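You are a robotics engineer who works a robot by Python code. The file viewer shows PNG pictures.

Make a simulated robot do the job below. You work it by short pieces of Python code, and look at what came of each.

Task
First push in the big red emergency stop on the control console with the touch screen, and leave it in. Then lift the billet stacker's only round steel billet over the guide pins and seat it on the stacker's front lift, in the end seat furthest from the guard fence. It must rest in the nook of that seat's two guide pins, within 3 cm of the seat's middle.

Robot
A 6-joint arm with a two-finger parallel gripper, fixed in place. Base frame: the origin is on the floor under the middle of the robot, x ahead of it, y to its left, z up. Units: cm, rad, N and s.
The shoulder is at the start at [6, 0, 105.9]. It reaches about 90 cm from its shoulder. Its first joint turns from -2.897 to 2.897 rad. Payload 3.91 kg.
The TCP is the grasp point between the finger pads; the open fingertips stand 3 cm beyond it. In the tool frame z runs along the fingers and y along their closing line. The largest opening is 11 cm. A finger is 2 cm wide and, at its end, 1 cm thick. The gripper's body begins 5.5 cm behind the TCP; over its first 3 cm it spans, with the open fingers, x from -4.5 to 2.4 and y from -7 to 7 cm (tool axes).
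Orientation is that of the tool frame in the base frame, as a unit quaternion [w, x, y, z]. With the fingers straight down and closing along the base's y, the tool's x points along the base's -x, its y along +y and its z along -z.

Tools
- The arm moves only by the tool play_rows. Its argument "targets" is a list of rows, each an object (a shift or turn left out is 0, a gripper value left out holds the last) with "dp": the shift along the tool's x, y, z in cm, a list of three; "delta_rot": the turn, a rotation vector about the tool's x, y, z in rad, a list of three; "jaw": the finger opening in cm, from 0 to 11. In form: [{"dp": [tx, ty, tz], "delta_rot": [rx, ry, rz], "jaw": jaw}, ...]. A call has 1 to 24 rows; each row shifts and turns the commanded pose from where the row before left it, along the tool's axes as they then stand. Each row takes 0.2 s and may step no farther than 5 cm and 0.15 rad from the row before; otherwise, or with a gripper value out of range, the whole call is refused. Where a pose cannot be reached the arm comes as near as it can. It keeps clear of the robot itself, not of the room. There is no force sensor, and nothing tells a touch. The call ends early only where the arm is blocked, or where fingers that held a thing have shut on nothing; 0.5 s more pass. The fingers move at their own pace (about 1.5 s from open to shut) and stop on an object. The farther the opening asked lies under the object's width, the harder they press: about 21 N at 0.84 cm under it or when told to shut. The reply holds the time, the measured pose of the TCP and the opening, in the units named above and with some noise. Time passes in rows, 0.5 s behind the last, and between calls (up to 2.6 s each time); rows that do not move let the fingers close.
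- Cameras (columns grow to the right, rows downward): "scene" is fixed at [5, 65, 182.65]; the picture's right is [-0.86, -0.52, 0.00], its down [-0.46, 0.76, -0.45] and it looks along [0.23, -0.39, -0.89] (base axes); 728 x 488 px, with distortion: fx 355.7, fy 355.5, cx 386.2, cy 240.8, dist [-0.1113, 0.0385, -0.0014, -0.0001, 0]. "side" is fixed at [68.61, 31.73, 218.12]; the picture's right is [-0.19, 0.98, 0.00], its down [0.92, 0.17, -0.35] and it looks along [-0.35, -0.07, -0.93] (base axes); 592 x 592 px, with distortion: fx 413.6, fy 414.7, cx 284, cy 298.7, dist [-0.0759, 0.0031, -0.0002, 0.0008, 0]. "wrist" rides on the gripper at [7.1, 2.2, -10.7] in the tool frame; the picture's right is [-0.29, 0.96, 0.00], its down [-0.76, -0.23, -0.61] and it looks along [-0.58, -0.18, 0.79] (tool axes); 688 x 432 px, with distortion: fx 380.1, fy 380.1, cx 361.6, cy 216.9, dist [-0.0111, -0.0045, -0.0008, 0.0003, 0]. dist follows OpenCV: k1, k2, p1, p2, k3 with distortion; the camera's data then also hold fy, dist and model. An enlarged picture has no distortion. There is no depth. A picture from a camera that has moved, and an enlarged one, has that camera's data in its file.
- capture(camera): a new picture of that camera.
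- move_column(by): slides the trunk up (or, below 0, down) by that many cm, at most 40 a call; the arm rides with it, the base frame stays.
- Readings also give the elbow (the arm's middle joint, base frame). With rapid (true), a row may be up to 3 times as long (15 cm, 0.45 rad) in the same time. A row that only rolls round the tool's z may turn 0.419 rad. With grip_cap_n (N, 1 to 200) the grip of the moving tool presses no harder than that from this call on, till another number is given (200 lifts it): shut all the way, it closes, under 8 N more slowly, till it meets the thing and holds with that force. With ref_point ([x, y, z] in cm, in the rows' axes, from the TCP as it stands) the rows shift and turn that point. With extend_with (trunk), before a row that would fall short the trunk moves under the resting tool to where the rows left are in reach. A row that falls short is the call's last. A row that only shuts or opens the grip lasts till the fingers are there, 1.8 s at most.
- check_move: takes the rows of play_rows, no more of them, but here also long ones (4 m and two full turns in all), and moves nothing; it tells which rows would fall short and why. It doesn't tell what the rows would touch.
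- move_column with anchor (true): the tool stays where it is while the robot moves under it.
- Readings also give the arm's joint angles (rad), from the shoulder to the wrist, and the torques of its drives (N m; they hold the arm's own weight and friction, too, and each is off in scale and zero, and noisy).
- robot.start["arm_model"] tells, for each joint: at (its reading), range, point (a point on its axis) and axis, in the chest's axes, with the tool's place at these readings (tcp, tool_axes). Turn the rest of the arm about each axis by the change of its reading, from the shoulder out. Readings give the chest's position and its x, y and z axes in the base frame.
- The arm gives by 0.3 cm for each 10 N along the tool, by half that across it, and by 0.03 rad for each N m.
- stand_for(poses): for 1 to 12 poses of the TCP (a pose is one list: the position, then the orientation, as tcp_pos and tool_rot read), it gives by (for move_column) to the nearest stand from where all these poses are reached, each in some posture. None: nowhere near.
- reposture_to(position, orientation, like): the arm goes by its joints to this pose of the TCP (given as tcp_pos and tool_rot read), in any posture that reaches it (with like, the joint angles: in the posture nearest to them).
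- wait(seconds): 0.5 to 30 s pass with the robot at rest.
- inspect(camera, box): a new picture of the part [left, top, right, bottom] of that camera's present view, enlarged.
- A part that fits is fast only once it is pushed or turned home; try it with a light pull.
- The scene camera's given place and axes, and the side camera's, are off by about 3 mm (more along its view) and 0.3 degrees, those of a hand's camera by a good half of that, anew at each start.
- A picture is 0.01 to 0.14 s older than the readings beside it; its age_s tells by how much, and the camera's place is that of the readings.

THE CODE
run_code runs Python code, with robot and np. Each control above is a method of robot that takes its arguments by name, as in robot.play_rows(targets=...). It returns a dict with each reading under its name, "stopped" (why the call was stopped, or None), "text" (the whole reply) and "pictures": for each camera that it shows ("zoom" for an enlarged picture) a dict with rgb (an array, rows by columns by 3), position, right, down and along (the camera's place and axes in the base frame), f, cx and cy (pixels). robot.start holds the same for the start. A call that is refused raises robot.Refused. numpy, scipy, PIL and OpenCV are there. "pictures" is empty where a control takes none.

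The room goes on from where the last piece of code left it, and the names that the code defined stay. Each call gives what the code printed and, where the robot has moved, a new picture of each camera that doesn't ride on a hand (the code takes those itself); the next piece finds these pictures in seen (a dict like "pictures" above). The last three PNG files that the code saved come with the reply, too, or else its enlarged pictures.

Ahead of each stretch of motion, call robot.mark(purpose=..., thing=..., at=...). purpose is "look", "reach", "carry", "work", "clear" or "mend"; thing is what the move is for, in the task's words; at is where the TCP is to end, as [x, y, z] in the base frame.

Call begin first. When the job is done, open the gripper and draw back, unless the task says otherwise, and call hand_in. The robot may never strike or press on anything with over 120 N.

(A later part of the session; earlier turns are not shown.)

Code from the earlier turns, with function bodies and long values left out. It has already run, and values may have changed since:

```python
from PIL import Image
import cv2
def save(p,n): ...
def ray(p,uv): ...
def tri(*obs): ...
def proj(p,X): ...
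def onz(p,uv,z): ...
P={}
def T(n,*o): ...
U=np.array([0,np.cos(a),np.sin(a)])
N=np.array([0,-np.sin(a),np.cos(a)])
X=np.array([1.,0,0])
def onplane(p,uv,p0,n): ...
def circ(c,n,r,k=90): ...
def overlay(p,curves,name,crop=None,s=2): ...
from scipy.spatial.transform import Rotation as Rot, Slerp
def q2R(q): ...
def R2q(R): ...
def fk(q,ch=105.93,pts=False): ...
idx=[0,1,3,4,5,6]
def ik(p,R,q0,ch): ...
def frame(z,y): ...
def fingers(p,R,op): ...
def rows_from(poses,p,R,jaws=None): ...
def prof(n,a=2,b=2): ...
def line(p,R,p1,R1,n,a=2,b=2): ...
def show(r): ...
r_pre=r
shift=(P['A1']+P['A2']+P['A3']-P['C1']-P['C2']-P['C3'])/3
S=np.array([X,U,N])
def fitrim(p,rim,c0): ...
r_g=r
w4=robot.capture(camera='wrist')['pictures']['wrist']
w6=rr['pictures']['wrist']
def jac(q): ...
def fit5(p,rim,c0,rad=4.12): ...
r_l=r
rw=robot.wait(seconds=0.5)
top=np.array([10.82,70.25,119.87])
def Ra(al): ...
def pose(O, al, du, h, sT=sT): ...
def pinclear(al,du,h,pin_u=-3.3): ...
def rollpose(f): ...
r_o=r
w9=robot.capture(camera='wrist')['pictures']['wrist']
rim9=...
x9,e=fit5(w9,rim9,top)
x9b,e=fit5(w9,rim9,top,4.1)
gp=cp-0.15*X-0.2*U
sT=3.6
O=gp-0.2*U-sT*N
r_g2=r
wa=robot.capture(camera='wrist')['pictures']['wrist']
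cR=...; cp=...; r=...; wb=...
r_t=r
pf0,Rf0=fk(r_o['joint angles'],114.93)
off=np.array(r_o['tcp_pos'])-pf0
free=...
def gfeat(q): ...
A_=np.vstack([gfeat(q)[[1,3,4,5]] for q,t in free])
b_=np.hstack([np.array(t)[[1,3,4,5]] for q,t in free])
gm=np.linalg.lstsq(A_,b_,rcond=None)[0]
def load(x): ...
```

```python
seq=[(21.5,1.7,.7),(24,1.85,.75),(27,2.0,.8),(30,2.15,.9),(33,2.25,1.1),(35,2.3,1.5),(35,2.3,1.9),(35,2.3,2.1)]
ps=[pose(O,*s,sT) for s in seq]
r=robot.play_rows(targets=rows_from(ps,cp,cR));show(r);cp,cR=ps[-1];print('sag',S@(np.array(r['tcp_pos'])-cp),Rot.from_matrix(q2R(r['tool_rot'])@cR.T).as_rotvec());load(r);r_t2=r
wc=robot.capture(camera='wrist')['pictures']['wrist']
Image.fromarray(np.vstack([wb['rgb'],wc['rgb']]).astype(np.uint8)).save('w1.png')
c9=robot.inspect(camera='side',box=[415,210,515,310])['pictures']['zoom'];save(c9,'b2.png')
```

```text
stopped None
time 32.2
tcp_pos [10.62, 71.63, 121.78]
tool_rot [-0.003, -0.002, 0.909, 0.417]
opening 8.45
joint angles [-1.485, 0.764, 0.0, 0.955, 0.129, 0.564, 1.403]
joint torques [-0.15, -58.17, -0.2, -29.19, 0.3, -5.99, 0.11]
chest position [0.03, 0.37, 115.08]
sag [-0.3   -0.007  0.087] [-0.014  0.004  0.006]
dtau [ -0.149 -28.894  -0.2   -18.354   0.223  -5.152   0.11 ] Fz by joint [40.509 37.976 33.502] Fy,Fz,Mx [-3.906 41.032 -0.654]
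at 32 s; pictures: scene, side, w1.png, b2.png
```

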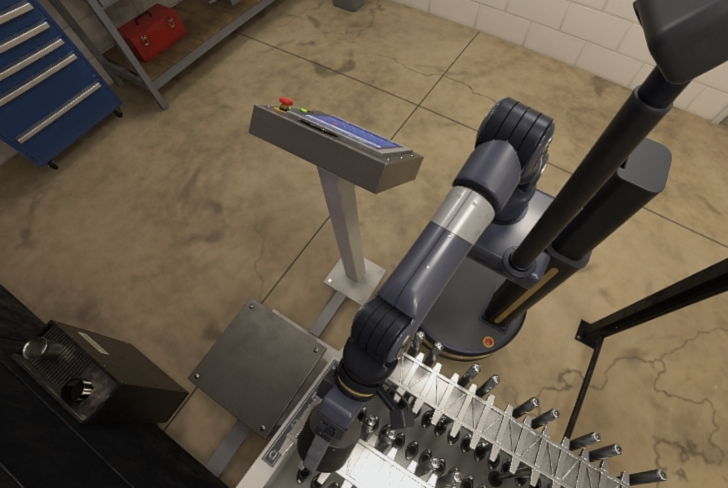

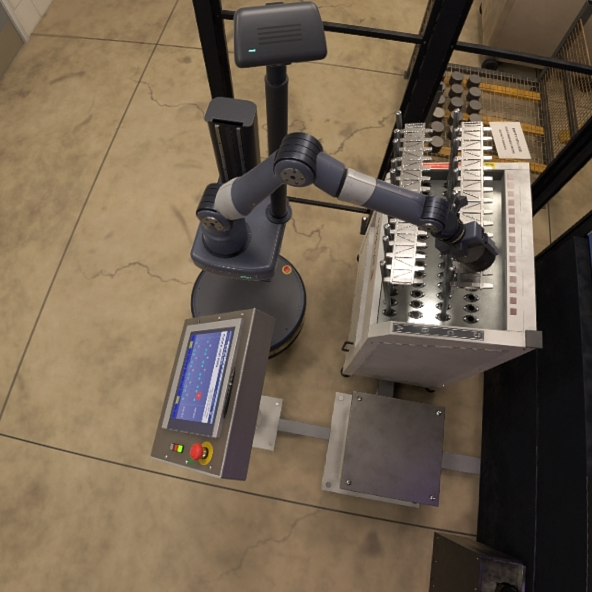

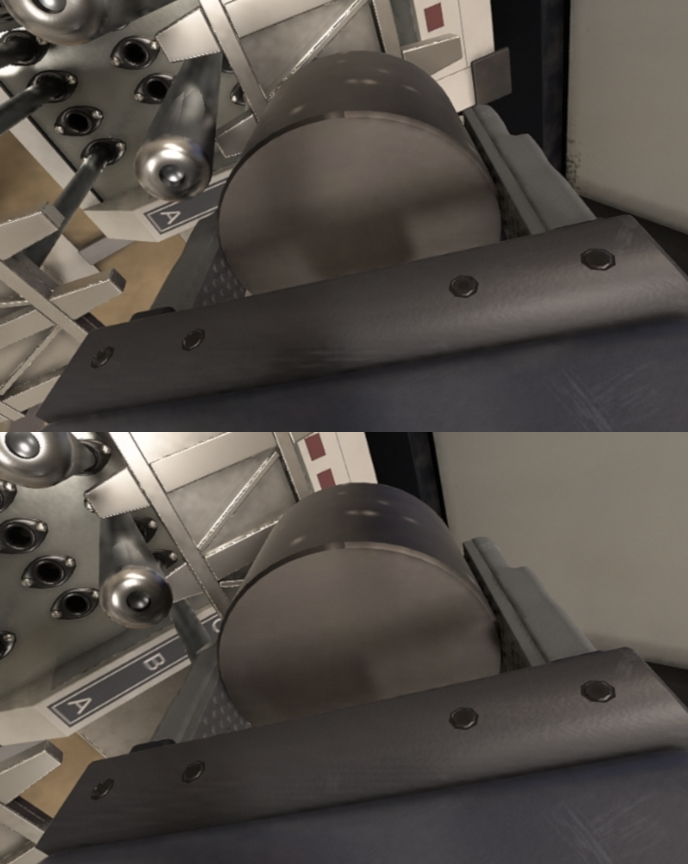

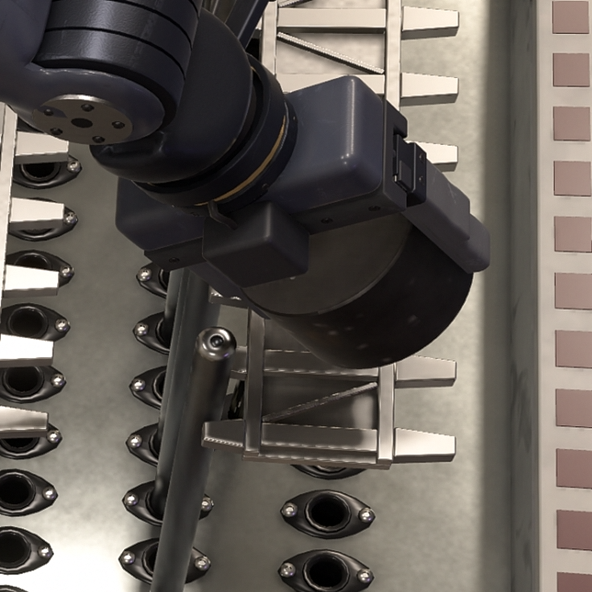

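```python
from scipy.interpolate import BSpline
L=-(shift@U)
ctrl=np.array([(35,2.3,2.1),(38,2.4,5.5),(38,2.3,9.0),(38,-3,8.8),(37.5,-9,8.8),(36.5,2.3-L+1,8.0),(35.5,2.3-L,5),(35,2.3-L,2.1)])
k=3;kn=np.r_[[0]*k,np.linspace(0,1,len(ctrl)-k+1),[1]*k];cv=BSpline(kn,ctrl,k)(np.linspace(0,1,500))
s=np.r_[0,np.cumsum(np.linalg.norm(np.diff(cv[:,1:],axis=0),axis=1))];print(s[-1])
seq=np.array([[np.interp(f*s[-1],s,cv[:,j]) for j in range(3)] for f in prof(24,4,4)])
ps=[];q=r['joint angles'];cl=[]
for al,du,h in seq:
    p,R=pose(O,al,du,h,sT);p=p+X*0.05*(2.3-du)/L;ps.append((p,R))
    q,e=ik(p-[0,.3,-.19],R,q,114.93);cl.append(min(pinclear(al,du,h),pinclear(al,du+L,h)));print(np.array([al,du,h]),round(cl[-1],1),q,round(e,2))
rows=rows_from(ps,cp,cR);ck=robot.check_move(targets=rows)['text'];print(ck)
if ck.startswith('every row') and min(cl)>0.8:
    robot.mark(purpose='carry',thing='round steel billet',at=(gp+shift).tolist())
    r=robot.play_rows(targets=rows);show(r);cp,cR=ps[-1];print('sag',S@(np.array(r['tcp_pos'])-cp),Rot.from_matrix(q2R(r['tool_rot'])@cR.T).as_rotvec());load(r);r_c=r
    wd=robot.capture(camera='wrist')['pictures']['wrist']
    Image.fromarray(np.vstack([wc['rgb'],wd['rgb']]).astype(np.uint8)).save('w1.png')
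    c10=robot.inspect(camera='side',box=[360,205,460,305])['pictures']['zoom'];save(c10,'b2.png')
```

```text
27.951887689964504
[35.243  2.308  2.379] 1.4 [-1.482  0.765  0.     0.959  0.131  0.546  1.402] 0.0
[35.707  2.322  2.938] 1.7 [-1.482  0.754  0.     0.963  0.133  0.544  1.401] 0.0
[36.344  2.335  3.777] 2.1 [-1.481  0.739  0.     0.968  0.135  0.542  1.399] 0.0
[37.064  2.326  4.895] 2.6 [-1.481  0.72   0.     0.974  0.138  0.544  1.397] 0.0
[37.71   2.218  6.287] 3.3 [-1.48   0.695  0.     0.981  0.139  0.551  1.397] 0.0
[37.988  1.814  7.617] 3.7 [-1.478  0.665  0.     0.995  0.139  0.561  1.397] 0.0
[37.999  0.772  8.507] 3.5 [-1.476  0.627  0.     1.039  0.144  0.556  1.392] 0.0
[37.988 -0.589  8.802] 3.0 [-1.473  0.588  0.     1.102  0.153  0.534  1.38 ] 0.0
[37.958 -1.985  8.85 ] 2.6 [-1.471  0.552  0.     1.165  0.165  0.507  1.366] 0.0
[37.904 -3.382  8.829] 2.7 [-1.468  0.519  0.     1.226  0.178  0.481  1.35 ] 0.0
[37.823 -4.78   8.809] 3.1 [-1.465  0.487  0.     1.284  0.192  0.458  1.334] 0.0
[37.715 -6.177  8.784] 3.9 [-1.462  0.455  0.     1.34   0.207  0.436  1.317] 0.0
[37.58  -7.574  8.741] 4.7 [-1.458  0.425  0.     1.394  0.223  0.416  1.298] 0.0
[37.418 -8.97   8.667] 5.4 [-1.455  0.395  0.     1.447  0.24   0.397  1.278] 0.0
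[ 37.227 -10.362   8.544] 6.2 [-1.451  0.367  0.     1.498  0.258  0.378  1.257] 0.0
[ 36.998 -11.742   8.328] 6.8 [-1.448  0.342  0.     1.548  0.279  0.36   1.233] 0.0
[ 36.717 -13.084   7.944] 6.3 [-1.444  0.321  0.     1.596  0.304  0.339  1.205] 0.0
[ 36.363 -14.301   7.268] 5.0 [-1.441  0.309  0.     1.641  0.333  0.315  1.172] 0.0
[ 35.952 -15.182   6.195] 3.8 [-1.439  0.312  0.     1.675  0.369  0.287  1.132] 0.0
[ 35.575 -15.641   4.88 ] 2.8 [-1.439  0.33   0.     1.695  0.412  0.257  1.087] 0.0
[ 35.32  -15.808   3.775] 2.1 [-1.44   0.351  0.     1.705  0.451  0.233  1.047] 0.0
[ 35.152 -15.863   2.938] 1.7 [-1.44   0.368  0.     1.709  0.485  0.216  1.012] 0.0
[ 35.049 -15.877   2.38 ] 1.4 [-1.441  0.38   0.     1.711  0.51   0.205  0.986] 0.0
[ 35.    -15.878   2.1  ] 1.3 [-1.441  0.386  0.     1.712  0.523  0.2    0.973] 0.0
every row is in reach
stopped None
time 38.1
tcp_pos [10.78, 54.2, 117.11]
tool_rot [-0.002, -0.002, 0.907, 0.422]
opening 8.45
joint angles [-1.445, 0.382, 0.0, 1.714, 0.534, 0.201, 0.963]
joint torques [0.04, -40.06, -0.24, -25.28, 0.51, -5.23, 0.06]
chest position [-0.07, 0.2, 114.92]
sag [-0.19   0.126  0.119] [-0.003  0.002  0.005]
dtau [  0.041 -22.176  -0.24  -16.027   0.411  -4.526   0.06 ] Fz by joint [41.095 37.103 35.06 ] Fy,Fz,Mx [-4.821 41.61  -0.393]
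at 38 s; pictures: scene, side, w1.png, b2.png
```

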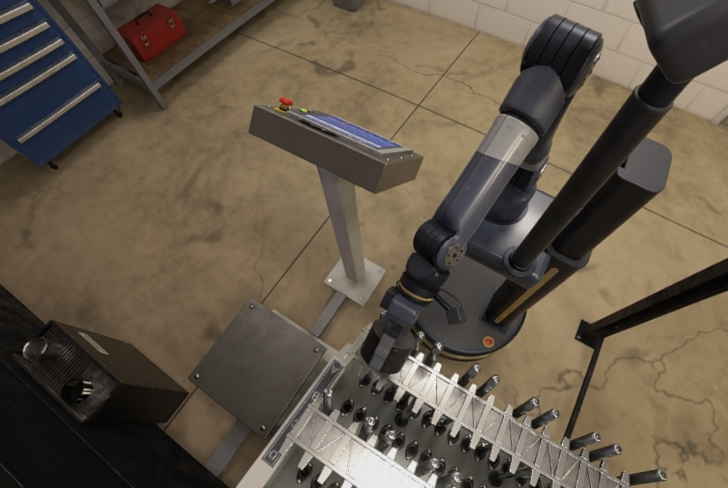

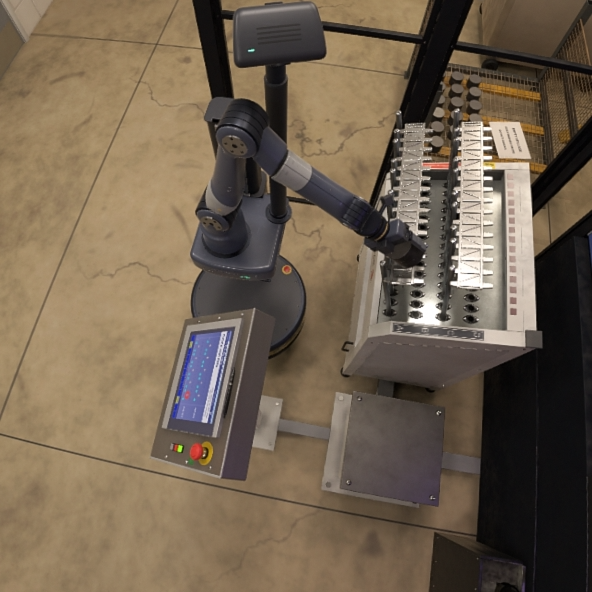

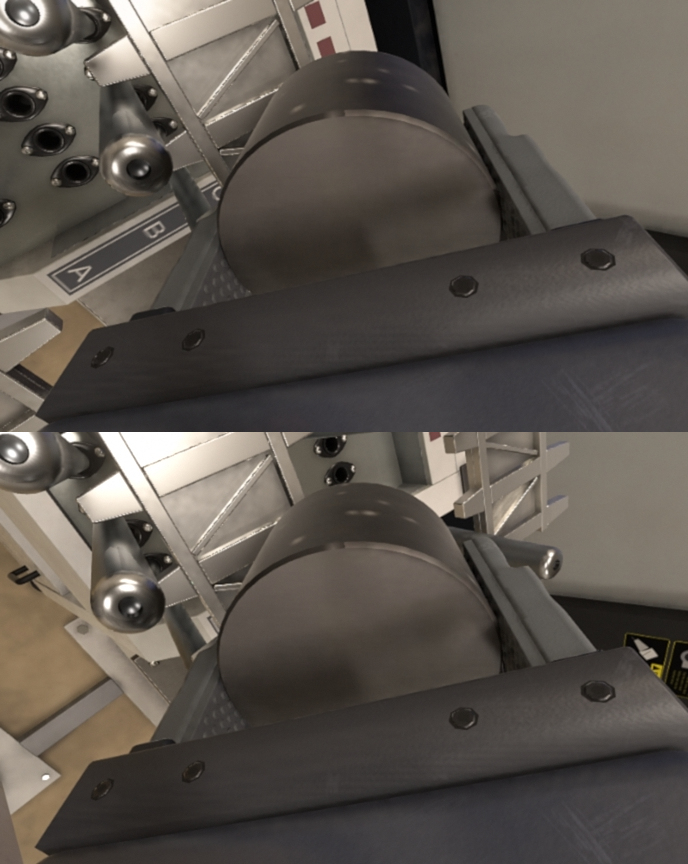

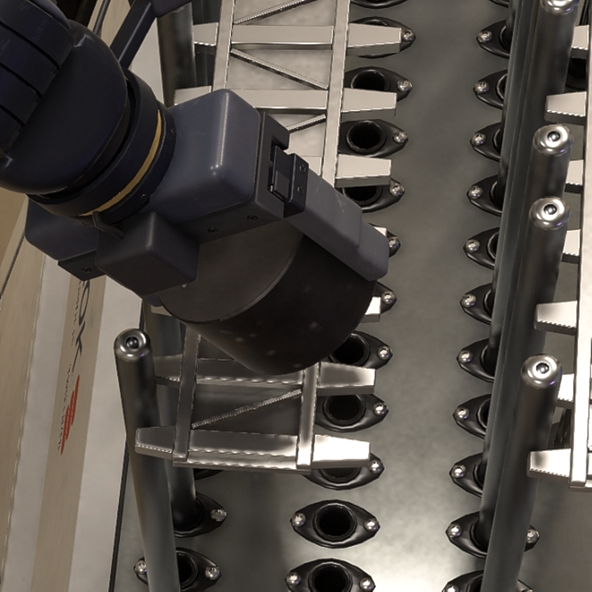

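```python
O2=O-L*U+0.05*X-0.2*U-0.1*N
seq=[(35,2.4,1.85),(34.5,2.25,1.3),(33,2.1,.8),(31,1.95,.5),(28.5,1.8,.3),(26,1.65,.15),(23,1.5,.05),(20,1.35,0),(17,1.2,0),(14,1.05,0),(11,.9,0),(8,.7,0),(5,.52,0),(2.5,.35,0),(1,.2,0),(0,.05,0),(0,-.08,-.05)]
print([round(pinclear(*s),2) for s in seq])
ps=[pose(O2,*s,sT) for s in seq];rows=rows_from(ps,cp,cR)
robot.mark(purpose='carry',thing='round steel billet',at=ps[-1][0].tolist())
r=robot.play_rows(targets=rows);show(r);cp,cR=ps[-1];print('sag',S@(np.array(r['tcp_pos'])-cp),Rot.from_matrix(q2R(r['tool_rot'])@cR.T).as_rotvec());load(r);r_p=r
we=robot.capture(camera='wrist')['pictures']['wrist']
Image.fromarray(np.vstack([wa['rgb'],we['rgb']]).astype(np.uint8)).save('w1.png')
c11=robot.inspect(camera='side',box=[360,205,460,305])['pictures']['zoom'];save(c11,'b2.png')
```

```text
[np.float64(1.21), np.float64(0.9), np.float64(0.69), np.float64(0.58), np.float64(0.5), np.float64(0.43), np.float64(0.38), np.float64(0.34), np.float64(0.31), np.float64(0.28), np.float64(0.26), np.float64(0.21), np.float64(0.18), np.float64(0.15), np.float64(0.1), np.float64(0.04), np.float64(-0.05)]
stopped None
time 41.9
tcp_pos [10.76, 52.89, 113.31]
tool_rot [0.001, -0.002, 0.991, 0.131]
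opening 8.45
joint angles [-1.47, 0.565, 0.0, 1.349, 0.033, 0.963, 1.45]
joint torques [-0.01, -32.97, -0.21, -15.73, 0.16, -1.74, 0.04]
chest position [0.01, 0.21, 114.96]
sag [-0.21   0.108  0.828] [-0.001 -0.003  0.004]
dtau [-0.009 -9.765 -0.21  -6.104  0.131 -1.448  0.04 ] Fz by joint [18.443 16.951 27.017] Fy,Fz,Mx [-2.725 16.436  1.11 ]
at 42 s; pictures: scene, side, w1.png, b2.png
```

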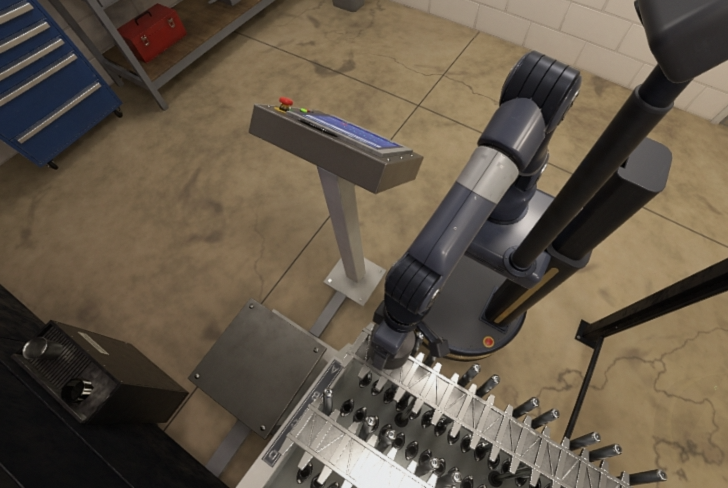

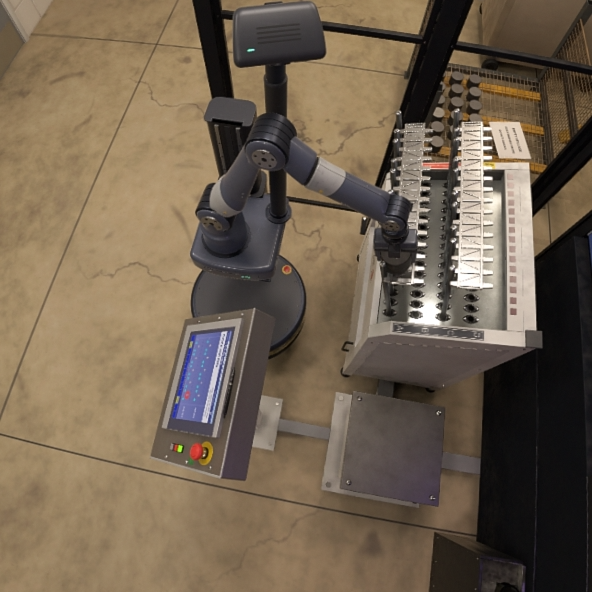

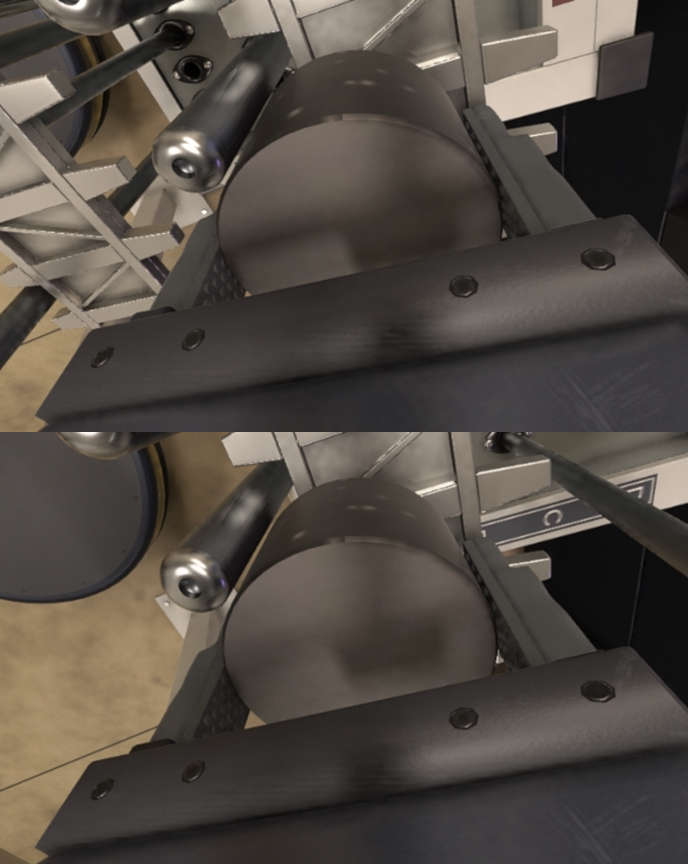

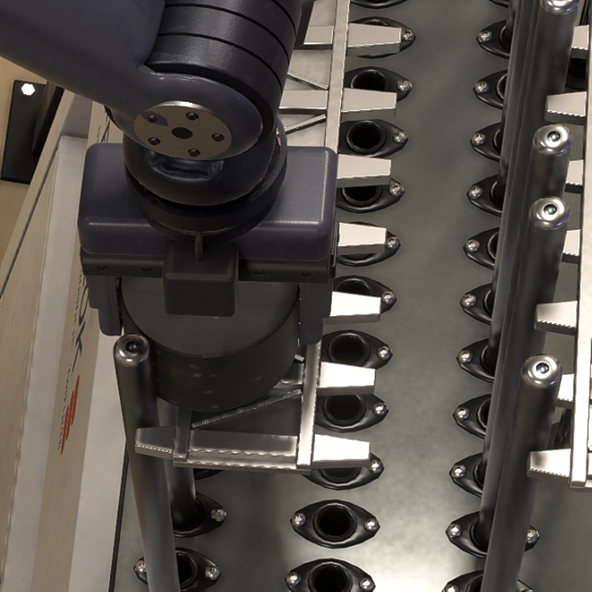

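```python
end=cp+16*N
ps=line(cp,cR,end,cR,7,2,2);rows=[{'jaw':11}]+rows_from(ps,cp,cR)
ck=robot.check_move(targets=rows)['text'];print(ck)
assert ck.startswith('every row')
robot.mark(purpose='clear',thing='round steel billet',at=end.tolist())
r=robot.play_rows(targets=rows);show(r);cp,cR=ps[-1]
wf=robot.capture(camera='wrist')['pictures']['wrist']
f1=robot.inspect(camera='side',box=[360,205,460,305])['pictures']['zoom']
f2=robot.inspect(camera='side',box=[125,320,285,480])['pictures']['zoom']
Image.fromarray(np.hstack([f1['rgb'],f2['rgb']]).astype(np.uint8)).save('b2.png')
f3=robot.inspect(camera='scene',box=[330,295,460,395])['pictures']['zoom']
f4=robot.inspect(camera='scene',box=[240,50,360,130])['pictures']['zoom']
Image.fromarray(np.hstack([f3['rgb'],f4['rgb']]).astype(np.uint8)).save('b1.png');save(wf,'w1.png')
```

```text
every row is in reach
stopped None
time 45.0
tcp_pos [10.59, 48.97, 128.08]
tool_rot [0.002, -0.002, 0.992, 0.13]
opening 10.98
joint angles [-1.463, 0.361, 0.0, 1.185, 0.028, 1.335, 1.457]
joint torques [0.21, -18.81, -0.24, -10.32, 0.09, -0.55, 0.08]
chest position [-0.01, 0.09, 114.95]
at 45 s; pictures: scene, side, b2.png, b1.png, w1.png
```

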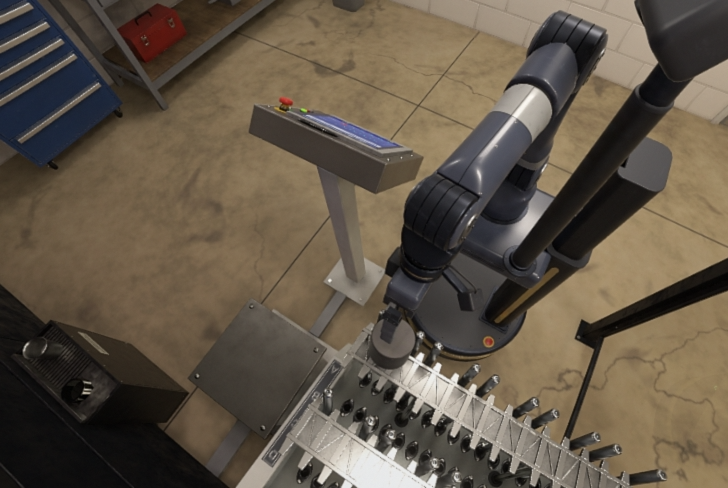

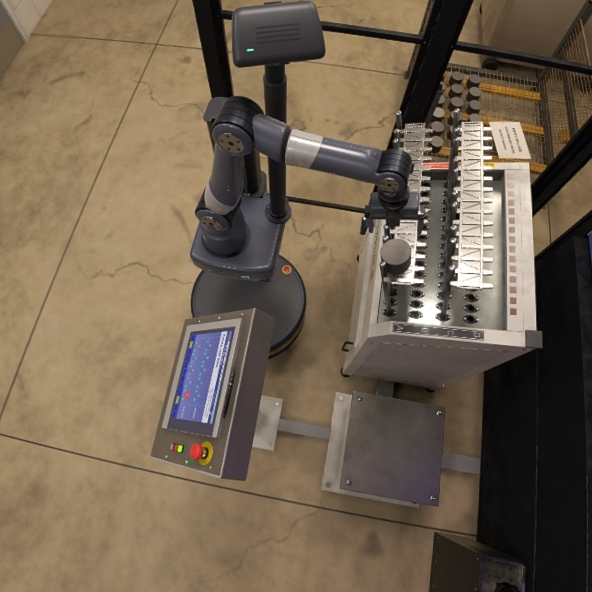

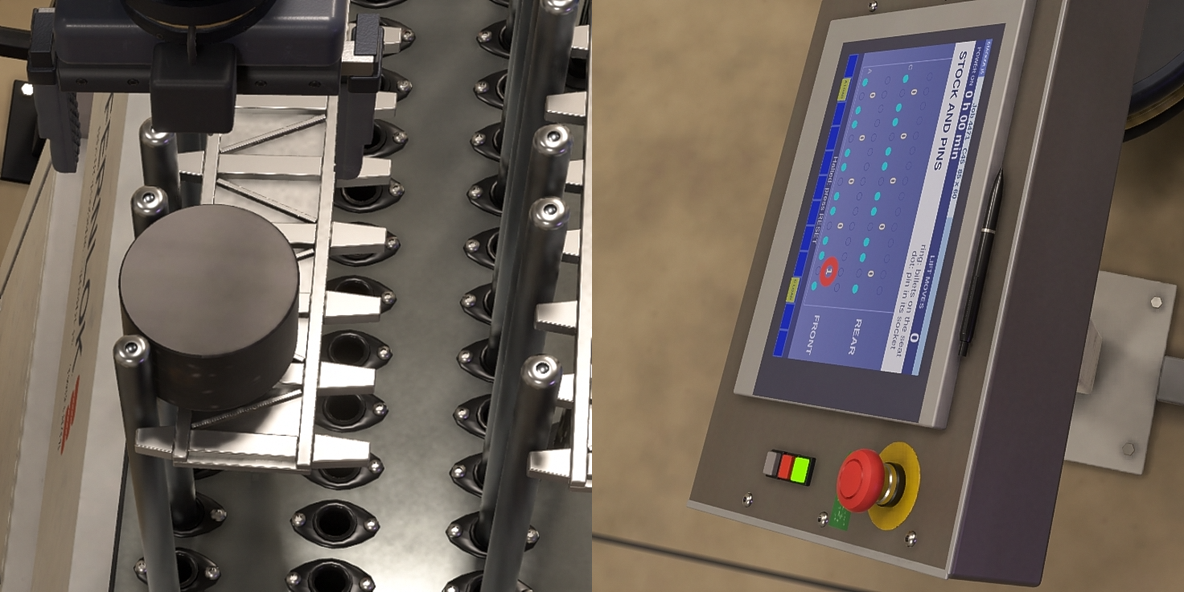

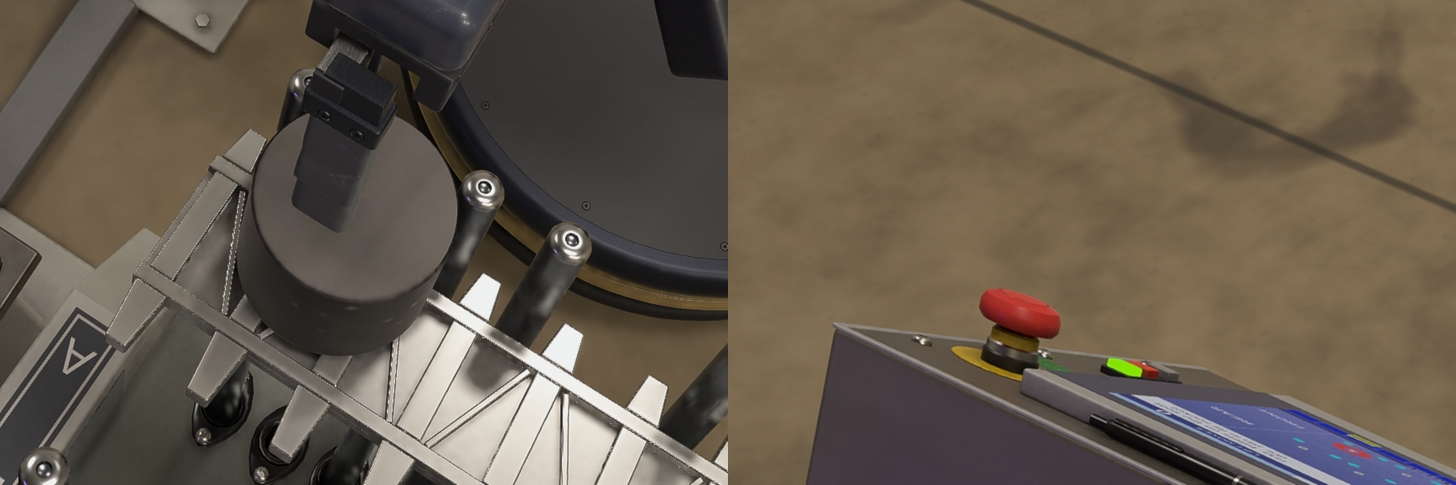

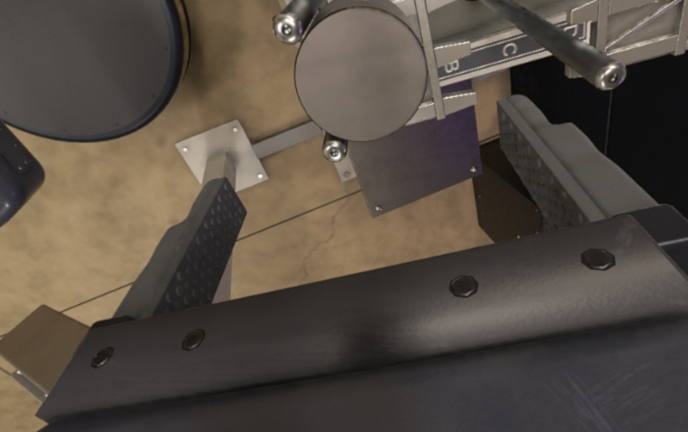

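```python
Xb,e=tri((f1,(209,281)),(f3,(355,205)));print(Xb,e,S@(Xb-(P['bil']+shift)))
for k in('A1','A2'):
    d=S@(Xb-P[k]);print(k,d,np.hypot(d[0],d[1]))
print('A1 top moved',S@(onplane(f1,(131,349),P['A1'],N)-onplane(c10,(133,343),P['A1'],N)))
```

```text
[ 10.881  52.593 115.542] [0.01, 0.01] [ 0.196 -0.354 -0.376]
A1 [-3.836  3.173 -0.863] 4.978134537157597
A2 [ 4.109  3.229 -0.797] 5.226132189514088
A1 top moved [ 0.325 -0.061 -0.   ]
at 45 s; pictures: none, as the robot has not moved
```

Request:
hand_in()

```text
Handed in.
```

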